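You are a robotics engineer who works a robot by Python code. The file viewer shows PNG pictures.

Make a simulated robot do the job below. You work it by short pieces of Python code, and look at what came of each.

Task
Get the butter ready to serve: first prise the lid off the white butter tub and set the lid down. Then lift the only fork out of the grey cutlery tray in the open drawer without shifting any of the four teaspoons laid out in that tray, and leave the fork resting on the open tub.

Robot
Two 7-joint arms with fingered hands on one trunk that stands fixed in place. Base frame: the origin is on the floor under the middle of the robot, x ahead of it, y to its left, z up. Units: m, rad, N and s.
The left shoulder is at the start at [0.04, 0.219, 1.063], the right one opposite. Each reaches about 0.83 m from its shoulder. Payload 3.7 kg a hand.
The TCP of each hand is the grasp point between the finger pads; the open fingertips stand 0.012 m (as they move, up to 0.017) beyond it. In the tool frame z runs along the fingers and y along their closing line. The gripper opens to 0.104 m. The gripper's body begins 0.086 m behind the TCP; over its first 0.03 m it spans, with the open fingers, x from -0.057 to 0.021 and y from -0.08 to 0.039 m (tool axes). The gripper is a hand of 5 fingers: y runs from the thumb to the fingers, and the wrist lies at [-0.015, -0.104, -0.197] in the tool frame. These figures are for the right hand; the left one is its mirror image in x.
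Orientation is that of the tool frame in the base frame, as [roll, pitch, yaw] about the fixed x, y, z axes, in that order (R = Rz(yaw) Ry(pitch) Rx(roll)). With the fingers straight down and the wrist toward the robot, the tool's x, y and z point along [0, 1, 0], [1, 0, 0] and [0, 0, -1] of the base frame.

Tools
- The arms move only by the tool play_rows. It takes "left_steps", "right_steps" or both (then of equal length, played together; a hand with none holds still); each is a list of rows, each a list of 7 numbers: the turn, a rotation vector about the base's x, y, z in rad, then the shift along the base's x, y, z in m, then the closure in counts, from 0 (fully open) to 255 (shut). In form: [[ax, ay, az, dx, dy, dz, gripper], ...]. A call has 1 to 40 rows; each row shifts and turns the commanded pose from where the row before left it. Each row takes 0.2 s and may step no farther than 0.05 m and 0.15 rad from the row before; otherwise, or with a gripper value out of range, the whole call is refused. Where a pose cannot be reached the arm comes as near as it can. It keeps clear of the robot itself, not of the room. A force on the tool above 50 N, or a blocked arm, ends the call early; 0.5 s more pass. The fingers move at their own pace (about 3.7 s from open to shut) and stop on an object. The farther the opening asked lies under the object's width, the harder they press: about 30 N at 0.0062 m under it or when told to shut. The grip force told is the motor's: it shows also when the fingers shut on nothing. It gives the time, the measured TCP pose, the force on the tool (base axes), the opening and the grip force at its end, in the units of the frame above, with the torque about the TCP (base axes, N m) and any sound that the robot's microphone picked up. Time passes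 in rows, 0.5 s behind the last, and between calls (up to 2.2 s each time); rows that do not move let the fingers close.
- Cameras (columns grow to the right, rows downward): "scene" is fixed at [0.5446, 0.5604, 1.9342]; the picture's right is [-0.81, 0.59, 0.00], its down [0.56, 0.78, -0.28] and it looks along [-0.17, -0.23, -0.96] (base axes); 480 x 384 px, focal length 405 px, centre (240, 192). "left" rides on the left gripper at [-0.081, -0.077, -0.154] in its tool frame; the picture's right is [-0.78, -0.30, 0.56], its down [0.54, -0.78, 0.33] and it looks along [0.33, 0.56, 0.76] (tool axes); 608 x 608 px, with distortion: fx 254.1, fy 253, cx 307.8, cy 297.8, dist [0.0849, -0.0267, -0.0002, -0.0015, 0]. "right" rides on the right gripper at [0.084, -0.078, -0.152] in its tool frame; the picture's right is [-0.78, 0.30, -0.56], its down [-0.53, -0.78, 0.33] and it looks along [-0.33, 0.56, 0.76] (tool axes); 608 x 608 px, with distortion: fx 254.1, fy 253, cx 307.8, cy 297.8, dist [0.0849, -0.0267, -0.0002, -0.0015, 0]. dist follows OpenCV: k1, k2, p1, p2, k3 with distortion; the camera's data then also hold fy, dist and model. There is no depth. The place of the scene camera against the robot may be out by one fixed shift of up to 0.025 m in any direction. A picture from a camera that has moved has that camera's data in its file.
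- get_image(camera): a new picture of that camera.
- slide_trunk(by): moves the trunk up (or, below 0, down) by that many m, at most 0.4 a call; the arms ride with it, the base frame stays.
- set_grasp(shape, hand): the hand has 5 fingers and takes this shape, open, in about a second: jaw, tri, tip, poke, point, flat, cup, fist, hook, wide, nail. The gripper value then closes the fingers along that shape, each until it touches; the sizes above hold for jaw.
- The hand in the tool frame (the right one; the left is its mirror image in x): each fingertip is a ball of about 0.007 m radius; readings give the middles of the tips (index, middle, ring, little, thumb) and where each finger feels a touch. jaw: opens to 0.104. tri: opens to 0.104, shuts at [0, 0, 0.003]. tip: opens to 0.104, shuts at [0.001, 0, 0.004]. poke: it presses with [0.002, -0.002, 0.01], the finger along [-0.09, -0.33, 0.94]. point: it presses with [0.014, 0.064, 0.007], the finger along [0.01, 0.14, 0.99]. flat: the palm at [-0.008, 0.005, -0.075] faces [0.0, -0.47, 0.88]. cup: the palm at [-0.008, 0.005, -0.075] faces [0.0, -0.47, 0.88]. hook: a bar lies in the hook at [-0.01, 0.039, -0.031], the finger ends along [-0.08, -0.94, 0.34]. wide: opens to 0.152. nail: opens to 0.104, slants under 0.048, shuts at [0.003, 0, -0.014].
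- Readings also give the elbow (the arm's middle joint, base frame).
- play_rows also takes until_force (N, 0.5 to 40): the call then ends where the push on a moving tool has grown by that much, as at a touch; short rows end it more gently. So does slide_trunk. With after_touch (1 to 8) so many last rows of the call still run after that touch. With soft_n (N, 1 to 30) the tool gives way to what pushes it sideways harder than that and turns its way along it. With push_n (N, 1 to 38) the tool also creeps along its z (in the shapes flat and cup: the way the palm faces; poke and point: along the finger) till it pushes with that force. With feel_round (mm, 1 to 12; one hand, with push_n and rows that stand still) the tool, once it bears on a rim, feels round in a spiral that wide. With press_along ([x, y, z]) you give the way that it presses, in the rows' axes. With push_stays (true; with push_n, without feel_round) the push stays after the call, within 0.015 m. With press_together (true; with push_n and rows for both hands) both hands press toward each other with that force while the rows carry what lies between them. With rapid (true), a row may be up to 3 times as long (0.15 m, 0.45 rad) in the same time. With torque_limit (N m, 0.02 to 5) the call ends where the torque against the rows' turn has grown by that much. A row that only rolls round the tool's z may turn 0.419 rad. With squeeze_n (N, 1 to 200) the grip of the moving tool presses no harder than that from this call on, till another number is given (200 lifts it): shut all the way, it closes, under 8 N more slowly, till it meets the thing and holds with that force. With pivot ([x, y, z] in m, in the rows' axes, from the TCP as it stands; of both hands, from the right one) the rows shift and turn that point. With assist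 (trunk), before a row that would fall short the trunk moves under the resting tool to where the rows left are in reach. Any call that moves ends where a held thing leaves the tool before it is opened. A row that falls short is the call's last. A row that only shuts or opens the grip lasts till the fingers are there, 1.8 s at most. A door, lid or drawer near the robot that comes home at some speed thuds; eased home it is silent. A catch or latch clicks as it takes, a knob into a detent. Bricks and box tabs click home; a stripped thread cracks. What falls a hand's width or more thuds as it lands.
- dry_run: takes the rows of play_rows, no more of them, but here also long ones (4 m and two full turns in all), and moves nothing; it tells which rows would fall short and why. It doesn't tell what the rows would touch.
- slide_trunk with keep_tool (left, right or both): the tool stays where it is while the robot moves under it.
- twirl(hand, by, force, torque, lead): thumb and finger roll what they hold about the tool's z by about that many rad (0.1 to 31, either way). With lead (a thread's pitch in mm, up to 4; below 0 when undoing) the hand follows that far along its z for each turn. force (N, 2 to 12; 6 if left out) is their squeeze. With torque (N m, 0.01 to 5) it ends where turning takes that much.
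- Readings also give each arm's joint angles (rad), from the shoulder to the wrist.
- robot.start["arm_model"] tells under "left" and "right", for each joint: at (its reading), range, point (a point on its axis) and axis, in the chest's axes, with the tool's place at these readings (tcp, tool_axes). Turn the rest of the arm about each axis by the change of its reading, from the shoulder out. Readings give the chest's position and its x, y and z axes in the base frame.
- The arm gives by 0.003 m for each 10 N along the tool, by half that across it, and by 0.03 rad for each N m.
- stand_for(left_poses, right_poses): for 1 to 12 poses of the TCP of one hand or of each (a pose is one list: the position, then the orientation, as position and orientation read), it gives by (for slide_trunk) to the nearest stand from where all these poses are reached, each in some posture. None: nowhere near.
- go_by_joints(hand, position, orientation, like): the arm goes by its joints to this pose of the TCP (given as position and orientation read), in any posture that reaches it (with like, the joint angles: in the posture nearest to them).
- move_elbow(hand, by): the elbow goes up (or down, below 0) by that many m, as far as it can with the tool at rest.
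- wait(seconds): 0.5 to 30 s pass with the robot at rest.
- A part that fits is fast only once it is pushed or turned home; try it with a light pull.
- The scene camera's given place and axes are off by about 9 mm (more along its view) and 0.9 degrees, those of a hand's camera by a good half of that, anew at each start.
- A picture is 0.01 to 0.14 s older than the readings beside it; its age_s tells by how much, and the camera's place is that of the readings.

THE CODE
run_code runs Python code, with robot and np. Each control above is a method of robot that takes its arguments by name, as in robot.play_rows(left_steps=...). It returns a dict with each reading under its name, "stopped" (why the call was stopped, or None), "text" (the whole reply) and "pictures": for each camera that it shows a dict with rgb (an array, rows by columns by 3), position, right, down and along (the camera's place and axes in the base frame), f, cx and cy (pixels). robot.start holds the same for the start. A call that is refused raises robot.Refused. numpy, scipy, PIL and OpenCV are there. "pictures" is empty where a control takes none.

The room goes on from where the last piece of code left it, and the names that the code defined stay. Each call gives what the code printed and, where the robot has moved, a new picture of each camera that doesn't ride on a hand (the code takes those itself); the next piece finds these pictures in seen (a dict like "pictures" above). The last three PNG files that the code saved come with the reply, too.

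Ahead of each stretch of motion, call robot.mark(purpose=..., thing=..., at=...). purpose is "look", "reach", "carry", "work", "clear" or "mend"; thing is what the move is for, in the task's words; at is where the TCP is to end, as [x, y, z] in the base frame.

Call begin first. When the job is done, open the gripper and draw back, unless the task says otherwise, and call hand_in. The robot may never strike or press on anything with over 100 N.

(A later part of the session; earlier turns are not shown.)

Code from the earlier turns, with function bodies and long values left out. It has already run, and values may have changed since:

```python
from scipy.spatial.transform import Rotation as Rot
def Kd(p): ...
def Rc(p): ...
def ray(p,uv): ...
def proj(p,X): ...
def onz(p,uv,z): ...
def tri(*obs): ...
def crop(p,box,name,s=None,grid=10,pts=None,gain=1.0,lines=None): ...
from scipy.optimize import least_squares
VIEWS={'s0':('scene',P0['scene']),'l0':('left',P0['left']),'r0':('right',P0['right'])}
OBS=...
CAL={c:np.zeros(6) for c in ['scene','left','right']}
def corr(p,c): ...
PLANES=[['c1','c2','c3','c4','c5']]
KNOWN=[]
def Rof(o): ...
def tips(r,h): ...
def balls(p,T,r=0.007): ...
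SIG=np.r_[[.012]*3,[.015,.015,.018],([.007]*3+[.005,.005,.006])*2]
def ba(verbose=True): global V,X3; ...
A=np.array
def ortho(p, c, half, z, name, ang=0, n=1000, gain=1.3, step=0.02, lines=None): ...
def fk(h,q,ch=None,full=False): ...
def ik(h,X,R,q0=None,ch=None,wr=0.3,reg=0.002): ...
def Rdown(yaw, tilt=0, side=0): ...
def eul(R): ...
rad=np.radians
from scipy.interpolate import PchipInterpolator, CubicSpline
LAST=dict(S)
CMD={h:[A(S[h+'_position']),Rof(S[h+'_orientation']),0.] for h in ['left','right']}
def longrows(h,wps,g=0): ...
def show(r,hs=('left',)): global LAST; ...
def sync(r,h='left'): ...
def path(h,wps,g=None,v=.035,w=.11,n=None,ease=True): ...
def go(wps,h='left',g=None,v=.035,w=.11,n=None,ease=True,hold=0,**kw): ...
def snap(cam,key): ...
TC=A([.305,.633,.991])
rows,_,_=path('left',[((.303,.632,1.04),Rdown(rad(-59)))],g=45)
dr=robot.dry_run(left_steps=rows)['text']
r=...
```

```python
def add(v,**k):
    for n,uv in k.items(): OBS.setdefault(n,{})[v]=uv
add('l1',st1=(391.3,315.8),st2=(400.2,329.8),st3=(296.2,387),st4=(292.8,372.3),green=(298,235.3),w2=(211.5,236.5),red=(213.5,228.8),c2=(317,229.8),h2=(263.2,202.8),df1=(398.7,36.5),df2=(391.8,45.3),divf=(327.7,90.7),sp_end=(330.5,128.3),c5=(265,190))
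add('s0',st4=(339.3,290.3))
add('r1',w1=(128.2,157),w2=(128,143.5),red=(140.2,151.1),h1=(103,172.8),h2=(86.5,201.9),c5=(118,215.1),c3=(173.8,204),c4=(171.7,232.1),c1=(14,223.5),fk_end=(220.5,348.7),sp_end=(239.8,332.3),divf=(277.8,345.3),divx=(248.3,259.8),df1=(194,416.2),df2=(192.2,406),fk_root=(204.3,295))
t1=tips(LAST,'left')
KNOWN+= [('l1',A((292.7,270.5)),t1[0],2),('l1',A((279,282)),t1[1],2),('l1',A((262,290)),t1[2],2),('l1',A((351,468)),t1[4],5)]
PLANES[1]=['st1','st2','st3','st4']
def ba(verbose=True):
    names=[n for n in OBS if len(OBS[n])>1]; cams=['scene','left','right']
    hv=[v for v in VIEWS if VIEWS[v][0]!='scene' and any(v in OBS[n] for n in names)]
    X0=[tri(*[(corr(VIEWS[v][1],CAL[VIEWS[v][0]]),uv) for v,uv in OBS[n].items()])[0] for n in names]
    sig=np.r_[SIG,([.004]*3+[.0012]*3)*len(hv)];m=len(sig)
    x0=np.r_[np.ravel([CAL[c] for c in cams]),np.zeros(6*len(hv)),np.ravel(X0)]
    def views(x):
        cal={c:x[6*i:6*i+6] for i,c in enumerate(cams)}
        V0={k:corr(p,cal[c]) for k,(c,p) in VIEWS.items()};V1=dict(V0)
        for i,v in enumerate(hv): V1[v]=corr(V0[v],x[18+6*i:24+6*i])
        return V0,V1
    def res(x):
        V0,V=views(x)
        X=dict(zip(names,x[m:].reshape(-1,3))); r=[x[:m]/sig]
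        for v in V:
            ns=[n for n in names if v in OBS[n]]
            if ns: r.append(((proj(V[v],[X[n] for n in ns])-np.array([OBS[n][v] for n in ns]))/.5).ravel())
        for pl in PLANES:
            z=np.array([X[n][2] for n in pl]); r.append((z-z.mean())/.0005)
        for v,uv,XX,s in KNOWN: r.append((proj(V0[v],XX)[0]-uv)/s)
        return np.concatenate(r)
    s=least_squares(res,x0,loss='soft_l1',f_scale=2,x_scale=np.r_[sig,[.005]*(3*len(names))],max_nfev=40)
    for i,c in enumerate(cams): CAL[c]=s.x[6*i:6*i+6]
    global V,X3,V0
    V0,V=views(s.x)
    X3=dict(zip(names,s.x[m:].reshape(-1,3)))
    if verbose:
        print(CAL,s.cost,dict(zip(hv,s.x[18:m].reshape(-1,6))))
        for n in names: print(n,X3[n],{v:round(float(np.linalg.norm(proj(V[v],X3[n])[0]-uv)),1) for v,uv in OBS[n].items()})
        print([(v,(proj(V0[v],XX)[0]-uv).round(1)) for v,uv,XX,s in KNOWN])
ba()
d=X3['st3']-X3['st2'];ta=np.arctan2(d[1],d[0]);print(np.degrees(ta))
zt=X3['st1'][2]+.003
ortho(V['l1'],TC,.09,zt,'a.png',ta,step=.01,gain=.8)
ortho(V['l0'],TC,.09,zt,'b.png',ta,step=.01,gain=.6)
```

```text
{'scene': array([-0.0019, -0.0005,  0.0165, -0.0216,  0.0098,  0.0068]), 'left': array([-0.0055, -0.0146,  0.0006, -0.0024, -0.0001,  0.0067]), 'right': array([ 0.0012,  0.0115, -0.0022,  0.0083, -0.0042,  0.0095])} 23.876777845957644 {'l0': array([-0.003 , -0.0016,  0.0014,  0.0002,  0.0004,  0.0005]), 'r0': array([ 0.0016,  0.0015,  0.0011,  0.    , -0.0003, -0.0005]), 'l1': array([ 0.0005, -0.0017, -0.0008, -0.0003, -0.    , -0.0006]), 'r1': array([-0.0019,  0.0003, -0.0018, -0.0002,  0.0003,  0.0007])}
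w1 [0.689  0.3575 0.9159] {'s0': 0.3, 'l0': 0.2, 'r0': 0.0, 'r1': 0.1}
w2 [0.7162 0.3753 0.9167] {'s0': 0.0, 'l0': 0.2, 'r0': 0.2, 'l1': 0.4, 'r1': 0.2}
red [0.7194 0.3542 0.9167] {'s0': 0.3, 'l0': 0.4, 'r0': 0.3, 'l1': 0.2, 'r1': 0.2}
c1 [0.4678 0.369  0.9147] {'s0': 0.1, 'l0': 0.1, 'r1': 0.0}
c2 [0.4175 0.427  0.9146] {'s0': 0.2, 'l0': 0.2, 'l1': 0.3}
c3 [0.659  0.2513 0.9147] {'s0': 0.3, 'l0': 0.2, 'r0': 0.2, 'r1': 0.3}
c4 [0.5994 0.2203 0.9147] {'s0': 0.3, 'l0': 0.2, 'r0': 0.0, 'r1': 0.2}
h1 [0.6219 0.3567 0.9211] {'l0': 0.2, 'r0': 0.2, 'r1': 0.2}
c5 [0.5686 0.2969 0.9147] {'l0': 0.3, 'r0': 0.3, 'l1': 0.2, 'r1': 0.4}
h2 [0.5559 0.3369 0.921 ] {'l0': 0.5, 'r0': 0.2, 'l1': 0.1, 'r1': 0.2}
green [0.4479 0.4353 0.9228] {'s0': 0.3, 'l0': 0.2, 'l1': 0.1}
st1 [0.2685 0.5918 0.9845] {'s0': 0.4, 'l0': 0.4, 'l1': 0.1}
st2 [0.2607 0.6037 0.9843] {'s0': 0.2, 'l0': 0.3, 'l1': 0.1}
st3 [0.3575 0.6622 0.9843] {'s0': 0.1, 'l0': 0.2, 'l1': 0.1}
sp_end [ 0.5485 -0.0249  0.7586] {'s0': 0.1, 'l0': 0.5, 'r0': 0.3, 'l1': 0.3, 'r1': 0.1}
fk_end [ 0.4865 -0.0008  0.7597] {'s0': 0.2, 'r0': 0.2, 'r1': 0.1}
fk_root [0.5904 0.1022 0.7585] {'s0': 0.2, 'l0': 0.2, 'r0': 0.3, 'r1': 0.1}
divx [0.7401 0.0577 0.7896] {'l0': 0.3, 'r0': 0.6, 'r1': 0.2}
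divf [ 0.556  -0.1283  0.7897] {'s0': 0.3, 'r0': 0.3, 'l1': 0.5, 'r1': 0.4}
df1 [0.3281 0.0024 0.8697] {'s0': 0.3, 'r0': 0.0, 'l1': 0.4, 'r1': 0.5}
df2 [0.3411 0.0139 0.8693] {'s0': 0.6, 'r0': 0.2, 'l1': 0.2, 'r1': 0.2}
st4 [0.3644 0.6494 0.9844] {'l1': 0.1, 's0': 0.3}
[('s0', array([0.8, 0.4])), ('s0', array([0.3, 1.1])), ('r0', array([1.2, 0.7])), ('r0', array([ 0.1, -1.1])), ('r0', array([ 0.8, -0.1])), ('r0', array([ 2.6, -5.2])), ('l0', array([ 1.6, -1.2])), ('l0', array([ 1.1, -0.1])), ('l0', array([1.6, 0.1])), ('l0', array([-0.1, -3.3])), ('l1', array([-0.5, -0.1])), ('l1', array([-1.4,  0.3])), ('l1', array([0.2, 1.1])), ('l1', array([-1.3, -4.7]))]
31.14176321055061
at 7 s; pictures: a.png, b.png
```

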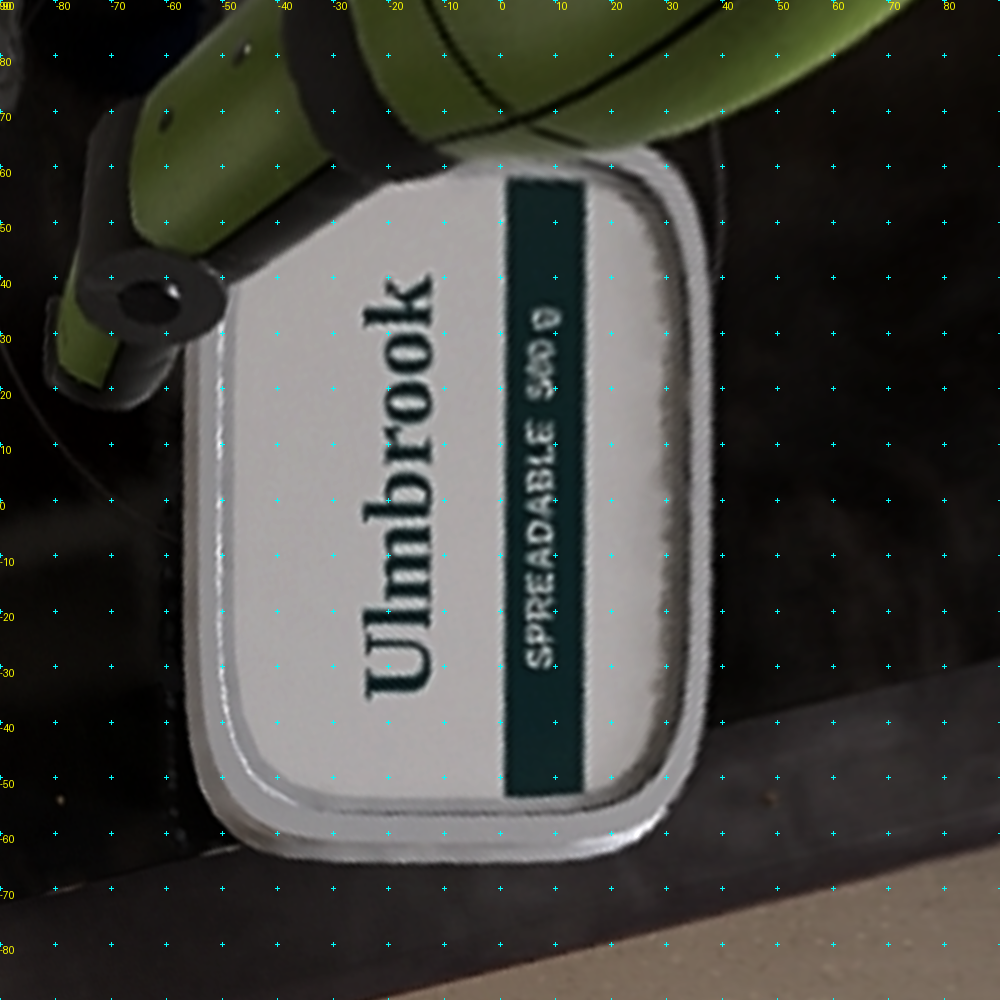

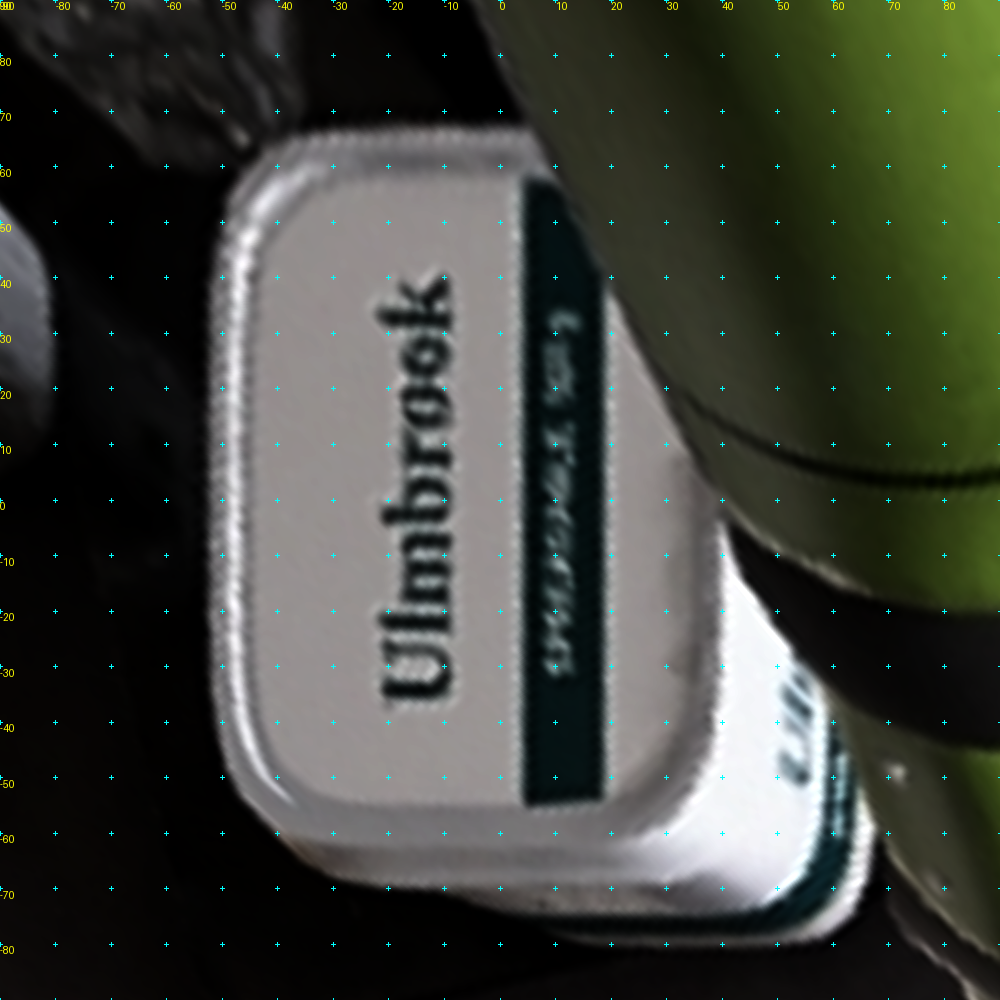

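```python
sync(LAST)
TC=A([.3038,.6408,.9863]);RL=Rdown(ta-np.pi/2)
G=A([.302,.640,.9828])
robot.mark(purpose='reach',thing='lid of the white butter tub',at=list(map(float,G)))
r=go([((G[0],G[1],1.01),RL),(G,RL)],g=62,v=.018)
p=snap('left','l2')
crop(p,(220,220,480,490),'a.png',lines=balls(p,tips(r,'left')),gain=1.2)
print(tips(r,'left'))
if not r['stopped'] and np.linalg.norm(r['left_ft_force'])<3:
    r=robot.play_rows(left_steps=[[0,0,0,0,0,0,255]]*2,squeeze_n=20);CMD['left'][2]=255;show(r)
    p=snap('left','l3')
    crop(p,(220,220,480,490),'b.png',lines=balls(p,tips(r,'left')),gain=1.2)
    print(tips(r,'left'))
```

```text
t 8.2 stopped None
   left_position: [0.3032, 0.6391, 0.9819]
   left_orientation: [-3.139, -0.002, 0.54]
   left_ft_force: [-0.3, 0.2, -0.3]
   left_moment: [-0.01, -0.01, 0.0]
   left_opening: 0.1147
   left_grasp_force: 0.2
   left_shape: wide
   left_fingertips: [[-0.0055, 0.0635, -0.0002], [0.0102, 0.0647, 0.0017], [0.0283, 0.0652, -0.0027], [0.0424, 0.062, -0.0229], [0.0, -0.0655, -0.0005]]
   left_joint angles: [1.04, 1.634, -1.07, 0.963, 2.251, -1.637, -1.674]
   left_elbow: [0.0429, 0.5367, 1.1816]
   left joints allow a turn about the tool's z of: [0.349, -1.92]
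   trunk travel left (down, up): [-0.41, 0.061]
   chest position: [0.0014, 0.0027, 1.1723]
[[0.3311 0.5818 0.9819]
 [0.3452 0.5889 0.9801]
 [0.361  0.5977 0.9845]
 [0.3714 0.6076 1.0047]
 [0.2695 0.6953 0.9826]]
t 9.8 stopped None
   left_position: [0.3023, 0.6403, 0.984]
   left_orientation: [-3.136, -0.003, 0.541]
   left_ft_force: [-0.7, 1.5, 0.6]
   left_mean force: [-0.11, 0.15, 0.13]
   left_moment: [0.1, 0.12, -0.04]
   left_opening: 0.0936
   left_grasp_force: 19.7
   left_shape: wide
   left_fingertips: [[-0.0064, 0.0513, 0.0036], [0.0112, 0.0529, 0.0039], [0.0284, 0.0521, -0.0004], [0.0433, 0.0486, -0.0154], [0.0006, -0.054, 0.0027]]
   left_touch: [[-0.0063, 0.0479, -0.0013], [0.0114, 0.0481, 0.0041], [0.0283, 0.048, 0.0004], -, [-0.0003, -0.0477, -0.0013]]
   left_joint angles: [1.042, 1.635, -1.066, 0.967, 2.246, -1.639, -1.67]
   left_elbow: [0.0435, 0.5399, 1.1833]
   left joints allow a turn about the tool's z of: [0.349, -1.92]
   trunk travel left (down, up): [-0.41, 0.061]
   chest position: [0.0011, 0.0028, 1.1723]
[[0.3232 0.5931 0.9801]
 [0.3391 0.6007 0.9798]
 [0.3535 0.6103 0.9842]
 [0.3645 0.6208 0.9993]
 [0.275  0.6869 0.9816]]
at 10 s; pictures: scene, a.png, b.png
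```

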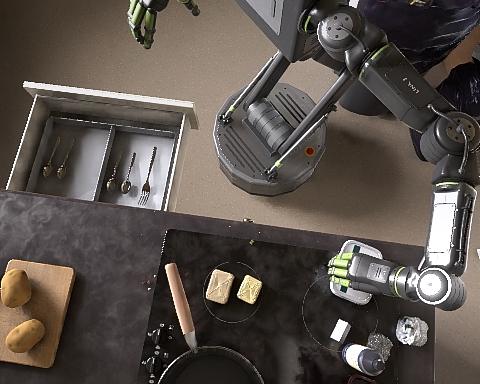

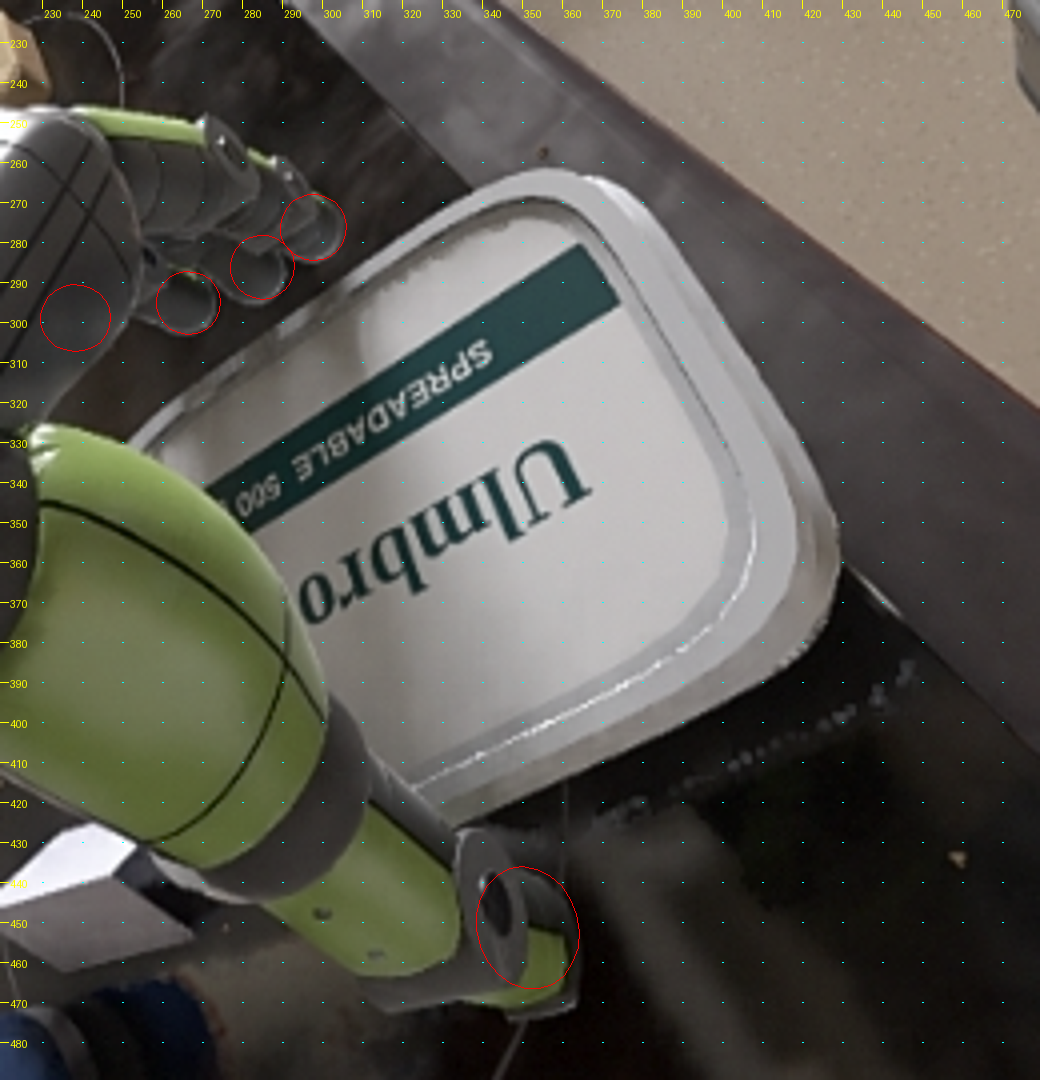

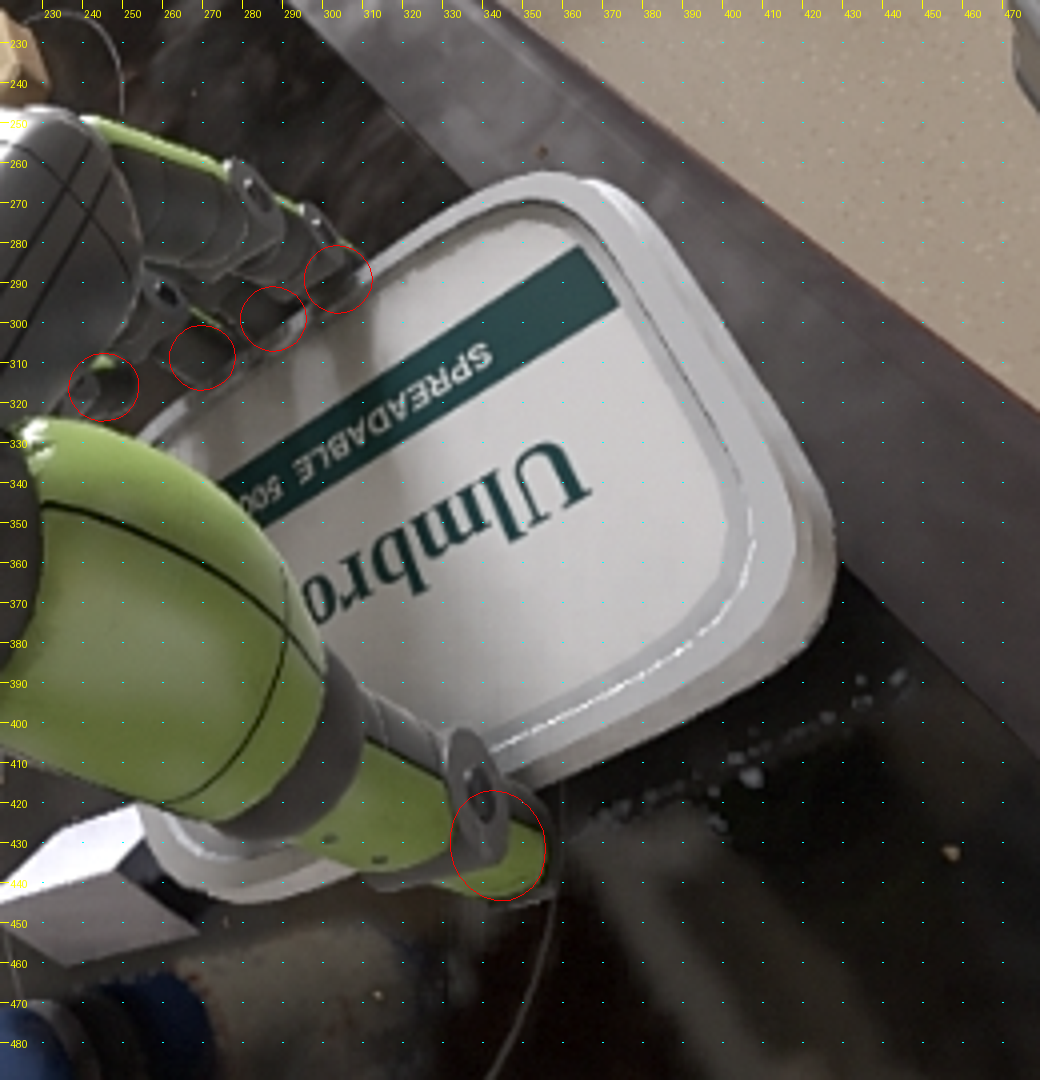

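```python
sync(LAST);X,R,_=CMD['left'];XG,RG=X.copy(),R.copy()
piv=X+R@A([0,-.048,0])
def about(piv,ax,a,X,R,dz=0):
    Q=Rot.from_rotvec(A(ax)*a).as_matrix();return (piv+Q@(X-piv)+A([0,0,dz]),Q@R)
wps=[about(piv,-R[:,0],a,X,R,-a*.012) for a in (.07,.14)]
robot.mark(purpose='work',thing='lid of the white butter tub',at=list(map(float,wps[-1][0])))
r=go(wps,w=.03,hold=2)
p=snap('left','l4')
crop(p,(220,220,480,490),'a.png',lines=balls(p,tips(r,'left')),gain=1.4)
p=snap('scene','s4');crop(p,(300,225,420,325),'b.png',gain=1.4)
```

```text
t 11.7 stopped None
   left_position: [0.3034, 0.6389, 0.9883]
   left_orientation: [3.005, 0.003, 0.545]
   left_ft_force: [-0.3, 1.4, -0.1]
   left_mean force: [-1.38, 1.4, 0.39]
   left_moment: [0.2, 0.13, 0.02]
   left_opening: 0.0915
   left_grasp_force: 19.9
   left_shape: wide
   left_fingertips: [[-0.0064, 0.0513, 0.0036], [0.0112, 0.0513, 0.0042], [0.0284, 0.0521, -0.0004], [0.0433, 0.0486, -0.0154], [0.0006, -0.054, 0.0027]]
   left_touch: [[-0.0065, 0.0473, 0.0], [0.0112, 0.0472, 0.0044], [0.0281, 0.0474, 0.0004], -, [0.0, -0.0494, -0.0027]]
   left_joint angles: [1.037, 1.6, -1.08, 0.826, 2.375, -1.716, -1.747]
   left_elbow: [0.052, 0.5372, 1.1778]
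   left joints allow a turn about the tool's z of: [0.349, -2.269]
   trunk travel left (down, up): [-0.41, 0.061]
   chest position: [0.0012, 0.003, 1.1723]
at 12 s; pictures: scene, a.png, b.png
```

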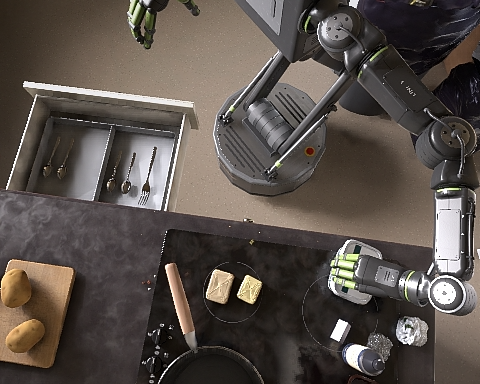

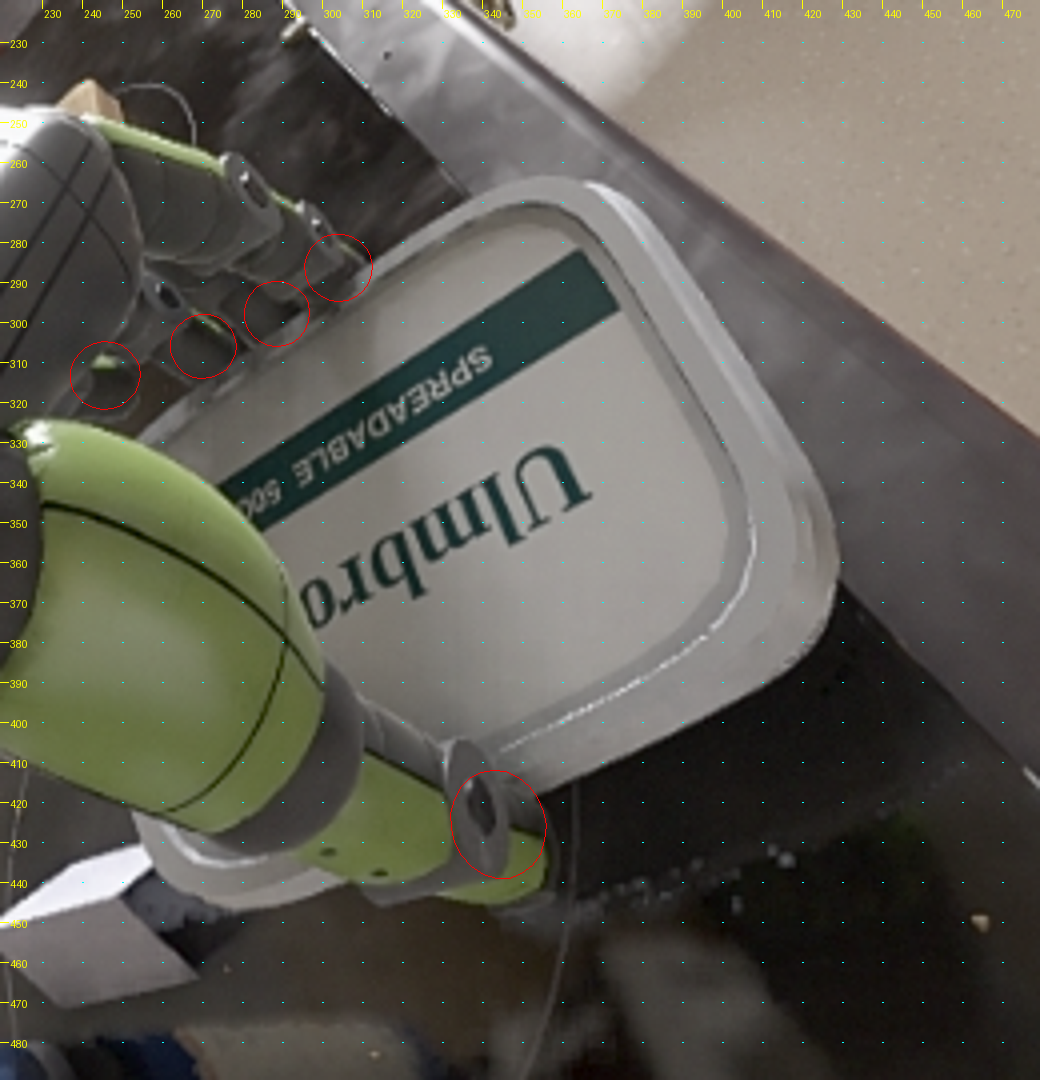

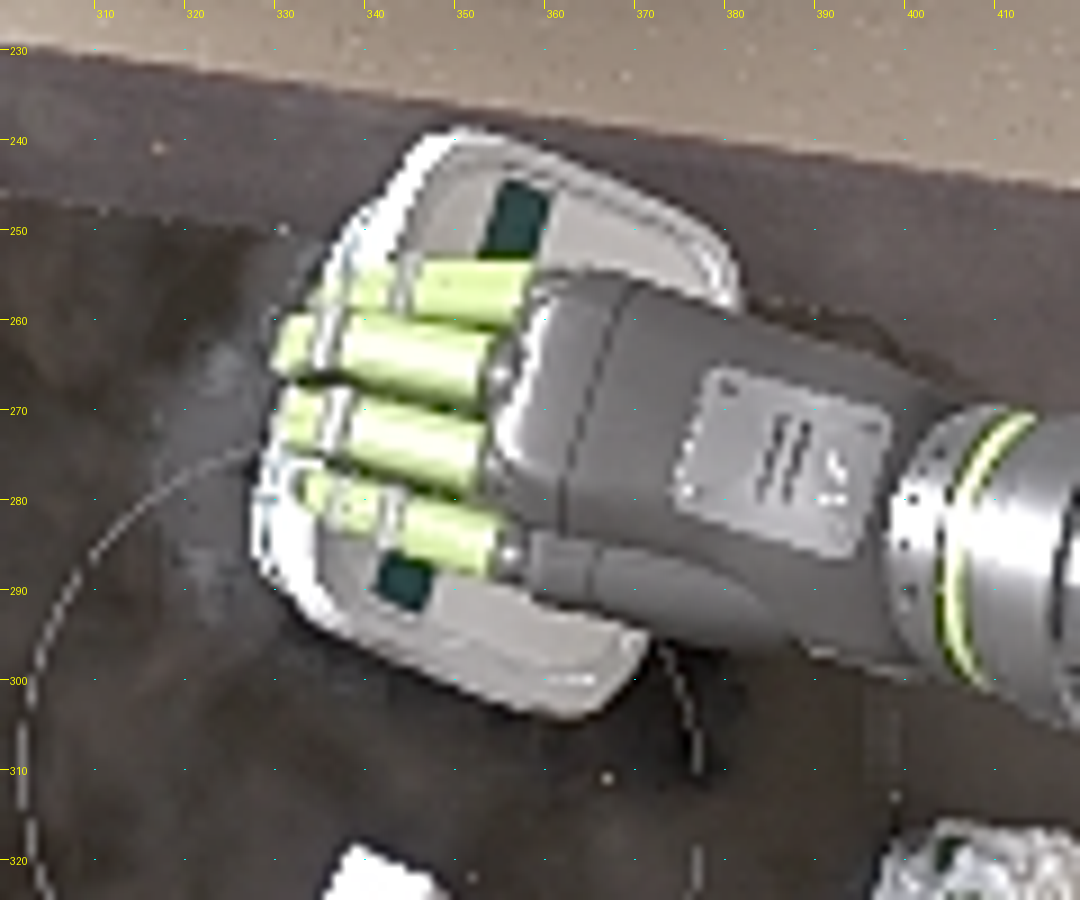

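```python
ey=A([np.cos(ta-np.pi/2),np.sin(ta-np.pi/2),0]);ex=A([np.cos(ta),np.sin(ta),0])
robot.mark(purpose='work',thing='lid of the white butter tub',at=list(map(float,A(LAST['left_position'])+.006*ey)))
rows=[[0,0,0,0,0,0,255]]*3+[[0,0,0,float(ey[0]*.001),float(ey[1]*.001),0,255]]*6
r=robot.play_rows(left_steps=rows,push_n=16,squeeze_n=30);show(r);sync(r)
p=snap('left','l5')
crop(p,(220,220,480,490),'a.png',lines=balls(p,tips(r,'left')),gain=1.4)
p=snap('scene','s5');crop(p,(300,225,420,325),'b.png',gain=1.4)
```

```text
t 14.0 stopped None
   left_position: [0.3052, 0.6341, 0.9813]
   left_orientation: [3.019, -0.001, 0.542]
   left_ft_force: [-0.7, 3.5, 10.8]
   left_moment: [0.66, 0.44, -0.15]
   left_opening: 0.0911
   left_grasp_force: 30.2
   left_shape: wide
   left_fingertips: [[-0.0064, 0.0513, 0.0036], [0.0112, 0.0513, 0.0042], [0.0284, 0.0521, -0.0004], [0.0433, 0.0486, -0.0154], [0.0006, -0.054, 0.0027]]
   left_touch: [[-0.0063, 0.0483, -0.0008], [0.011, 0.0474, 0.0038], [0.0277, 0.0481, -0.0002], -, [-0.0001, -0.0481, -0.0071]]
   left_joint angles: [1.016, 1.613, -1.096, 0.871, 2.391, -1.67, -1.745]
   left_elbow: [0.0507, 0.537, 1.1754]
   left joints allow a turn about the tool's z of: [0.349, -2.094]
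   trunk travel left (down, up): [-0.41, 0.061]
   chest position: [-0.0007, 0.0024, 1.173]
at 14 s; pictures: scene, a.png, b.png
```

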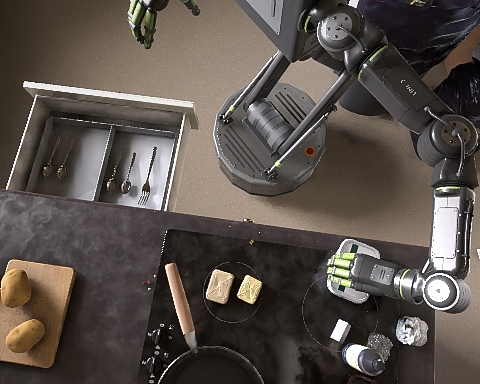

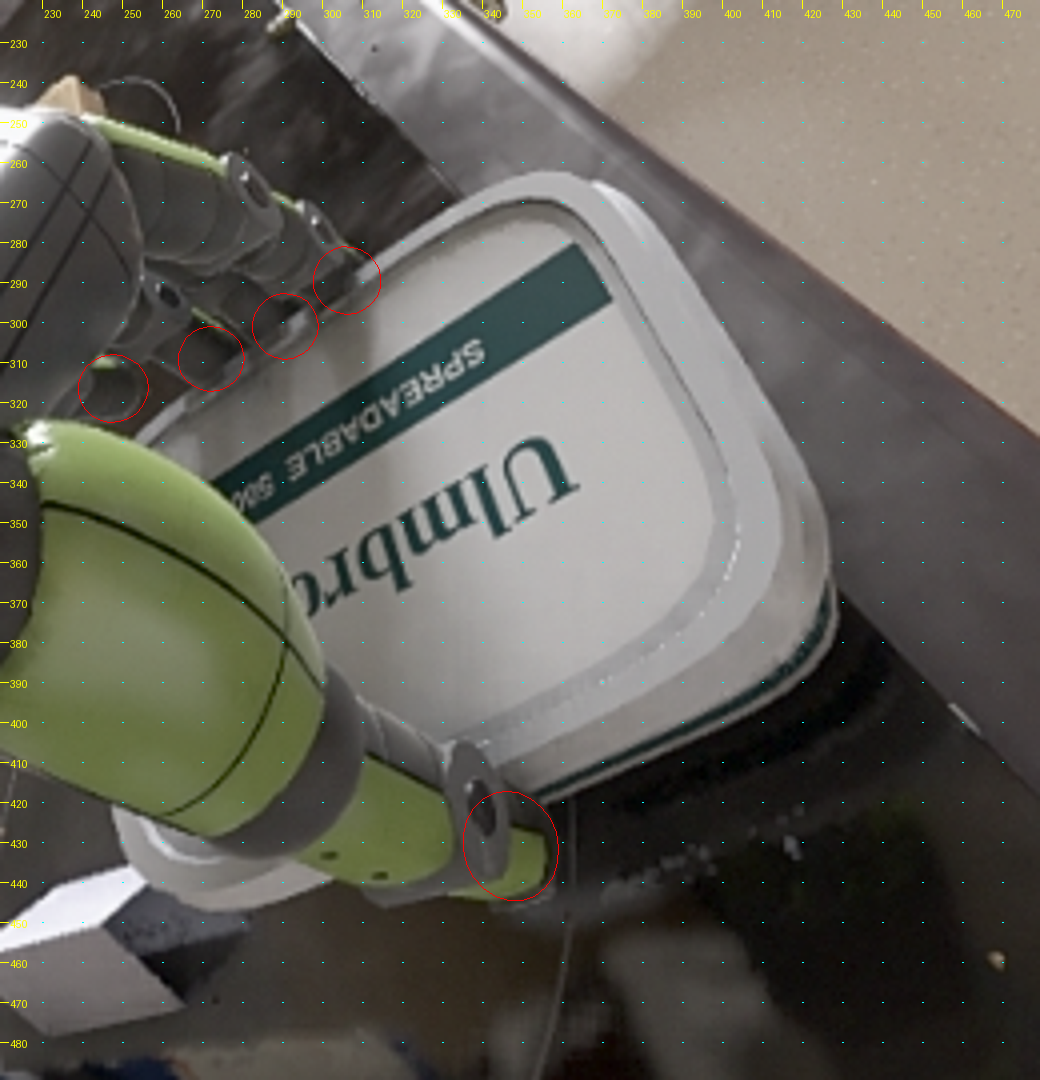

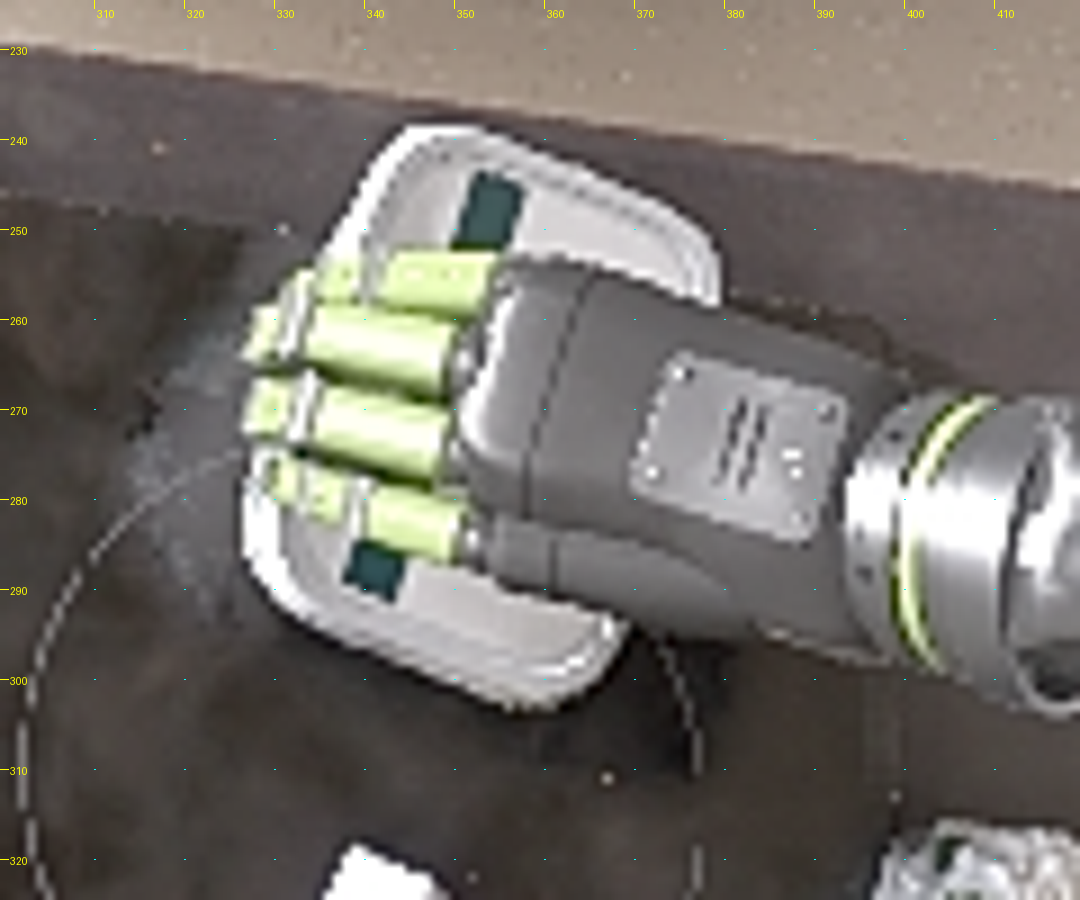

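```python
def lidpose(key,ref='l1',x0=None):
    # direct alignment of the label; gives the lid's turn and shift in the base frame against its first place
    pr=V[ref];p=V[key]
    gx,gy=np.meshgrid(np.arange(-.058,.02,.0007),np.arange(-.025,.03,.0007))
    C=A([TC[0],TC[1],X3['st1'][2]])
    Xs=C+gx.ravel()[:,None]*ex+gy.ravel()[:,None]*ey
    from scipy.ndimage import map_coordinates,gaussian_filter
    x=np.zeros(6) if x0 is None else A(x0,float)
    for sg in (3,1.5,.7):
        g0=gaussian_filter(pr['rgb'][...,0].astype(float),sg);g1=gaussian_filter(p['rgb'][...,0].astype(float),sg*1.25)
        u=proj(pr,Xs);a=map_coordinates(g0,u[:,::-1].T,order=1)
        B=np.c_[a,a*gx.ravel()*20,a*gy.ravel()*20,a*(gx.ravel()*20)**2,a*gx.ravel()*gy.ravel()*400,np.ones_like(a)]
        def f(x):
            Y=Rot.from_rotvec(x[:3]).apply(Xs-C)+C+x[3:]
            u=proj(p,Y);b=map_coordinates(g1,u[:,::-1].T,order=1)
            return (b-B@np.linalg.lstsq(B,b,rcond=None)[0])/b.std()
        s=least_squares(f,x,x_scale=[.01]*3+[.001]*3,loss='soft_l1',f_scale=.2);x=s.x
    return x,np.sqrt(np.mean(s.fun**2))
for k,x0 in [('l2',None),('l3',None),('l4',np.r_[-.14*ex,0,0,.005]),('l5',np.r_[-.06*ex,.003,-.006,0])]:
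    x,e=lidpose(k,x0=x0);print(k,'tilt',-x[:3]@ex,'about y',x[:3]@ey,'yaw',x[2],'shift x,y,z',x[3:]@ex,x[3:]@ey,x[5],e)
ortho(V['l5'],TC,.09,.922,'a.png',ta,step=.01)
ortho(V['l0'],TC,.09,.922,'b.png',ta,step=.01)
crop(V['l5'],(340,310,450,430),'c.png')
print(LAST['text'][-600:])
```

```text
l2 tilt 0.004070847007388126 about y -0.002108638856170457 yaw -0.0007704153432509317 shift x,y,z 0.0010160781232780472 0.00039484308236876044 -0.0011866668050121215 0.15532221251657669
l3 tilt 0.004193177695979924 about y -0.0008553473254971706 yaw 0.0029022076749616126 shift x,y,z 0.0003768970762789309 -4.987878118569781e-05 -0.0011011840367567557 0.20595929349241104
l4 tilt 0.14087543293370283 about y -0.0011539982643495406 yaw 0.007622797613763301 shift x,y,z 0.0018511372362660036 -0.0013484590662396557 0.003237686116669191 0.17153031889154347
l5 tilt 0.051884640793355044 about y 0.0003881191036137505 yaw 0.001725766156589784 shift x,y,z 0.0009389683408115974 0.0067232226506795684 0.0013921040223161692 0.20074996561601327
6, 0.3, -0.6]
right_moment: [0.01, 0.01, -0.02]
right_opening: 0.1036
right_grasp_force: 0.0
right_shape: jaw
right_fingertips: [[0.0057, 0.0571, 0.0022], [-0.0103, 0.059, 0.0036], [-0.0277, 0.0592, -0.0002], [-0.0424, 0.0571, -0.0191], [0.0002, -0.0586, 0.0016]]
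right_joint angles: [2.44, 0.201, -1.501, 1.7, -1.339, 1.653, -1.625]
right_elbow: [0.2431, -0.2635, 1.4147]
left joints allow a turn about the tool's z of: [0.349, -2.094]
trunk travel left (down, up): [-0.41, 0.061]
chest position: [-0.0007, 0.0024, 1.173]
chest axes: [[1.0, 0.0, -0.0001], [0.0, 1.0, -0.0021], [0.0001, 0.0021, 1.0]]
at 14 s; pictures: a.png, b.png, c.png
```

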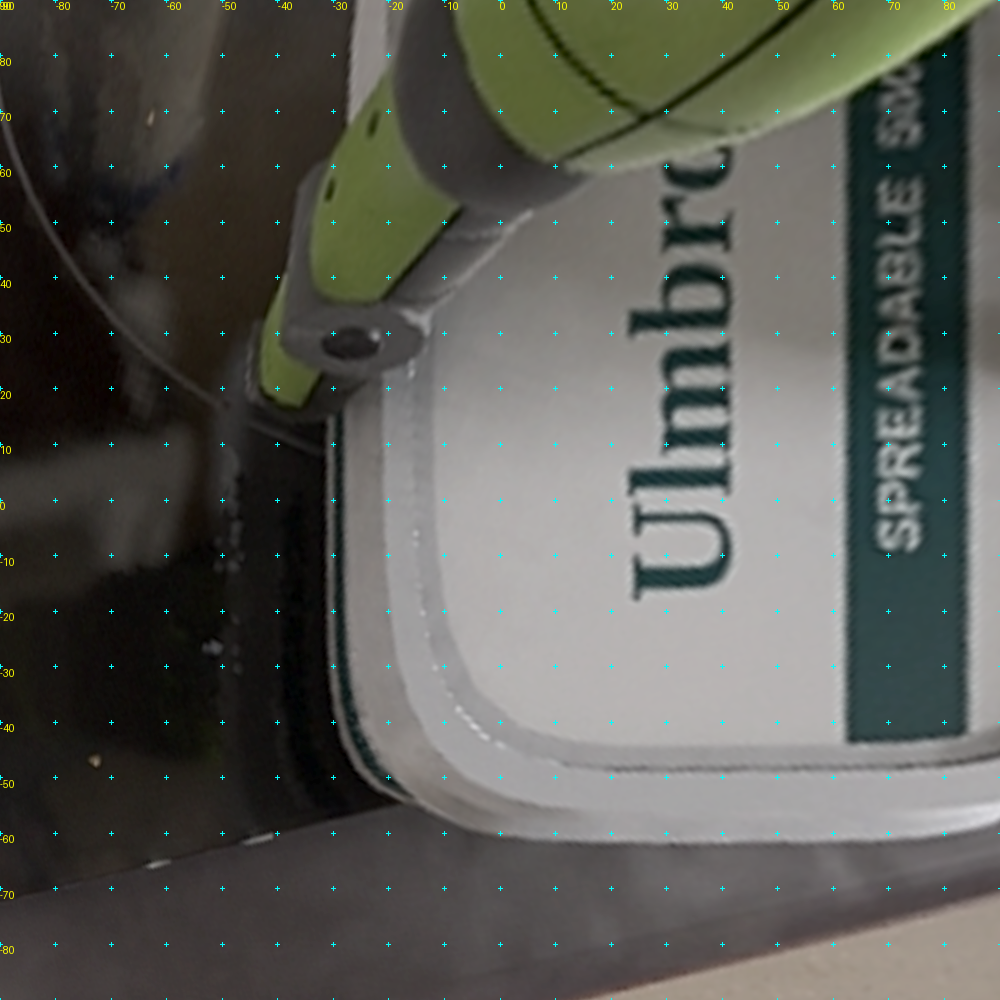

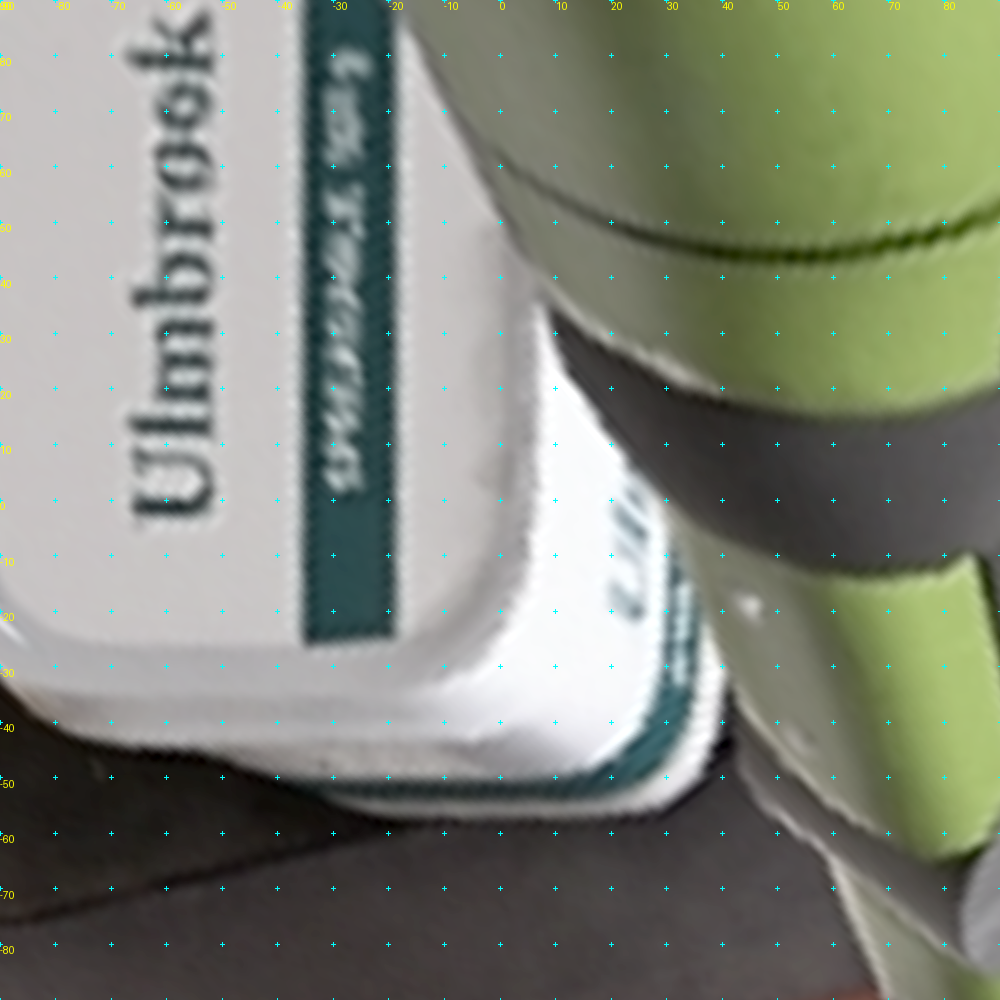

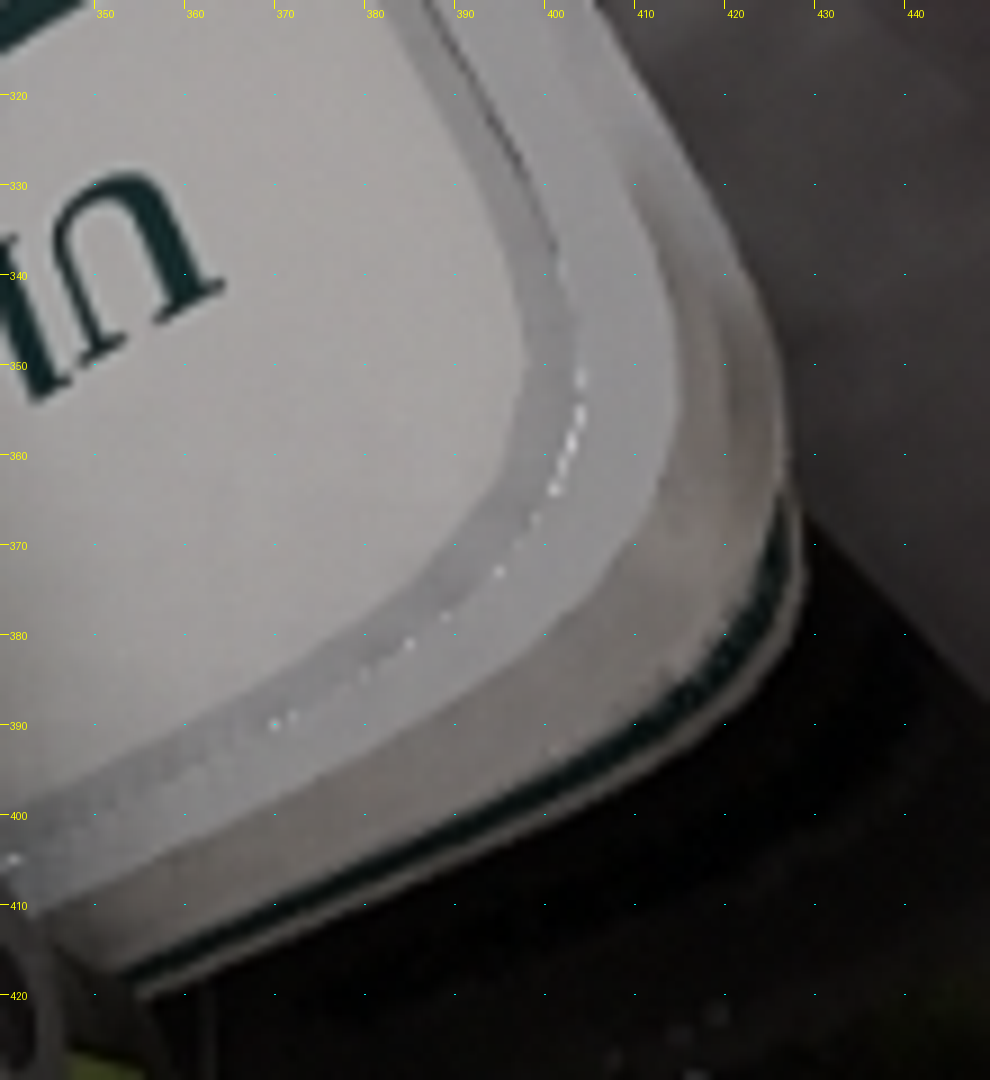

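```python
CMD['left'][0]=A(LAST['left_position'])-A([0,0,.003]);CMD['left'][1]=Rdown(ta-np.pi/2,.14)
X=CMD['left'][0].copy()
robot.mark(purpose='work',thing='lid of the white butter tub',at=[float(X[0]),float(X[1]),1.005])
r=go([((X[0],X[1],1.005),Rdown(ta-np.pi/2,.06))],v=.005,hold=3)
p=snap('left','l6')
crop(p,(220,220,480,490),'a.png',lines=balls(p,tips(r,'left')),gain=1.4)
p=snap('scene','s6');crop(p,(300,225,420,325),'b.png',gain=1.4)
x,e=lidpose('l6',x0=np.r_[0,0,0,.003,-.006,.021]);print('tilt',-x[:3]@ex,'about y',x[:3]@ey,'yaw',x[2],'shift x,y,z',x[3:]@ex,x[3:]@ey,x[5],e)
```

```text
t 15.9 stopped stopped in row 6 (left hand): the held thing left the tool; the commanded pose is now the measured one
   left_position: [0.3084, 0.6308, 1.0045]
   left_orientation: [3.004, -0.007, 0.547]
   left_ft_force: [0.5, 1.0, 4.0]
   left_moment: [-0.24, -0.1, -0.01]
   left_opening: 0.0372
   left_grasp_force: 10.4
   left_shape: wide
   left_fingertips: [[-0.0056, 0.0231, 0.0029], [0.0112, 0.0248, 0.003], [0.0268, 0.0353, -0.0007], [0.043, 0.0242, -0.0119], [-0.0008, -0.0215, 0.0015]]
   left_touch: [[-0.0102, 0.0241, 0.0106], [0.0094, 0.0224, 0.0114], -, -, [-0.0009, -0.0157, 0.001]]
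   left_joint angles: [1.047, 1.621, -1.044, 0.888, 2.363, -1.707, -1.693]
   left_elbow: [0.0451, 0.5386, 1.1811]
   left joints allow a turn about the tool's z of: [0.349, -2.094]
   trunk travel left (down, up): [-0.41, 0.061]
   chest position: [0.0012, 0.0031, 1.1726]
   stopped in row 6 (left hand): the held thing left the tool; the commanded pose is now the measured one
tilt -0.35597238026905276 about y -0.833967968610008 yaw -0.8235592518846354 shift x,y,z 0.7969908672976619 0.9599807537001974 -1.4973913612107406 0.18759554787114613
at 16 s; pictures: scene, a.png, b.png
```

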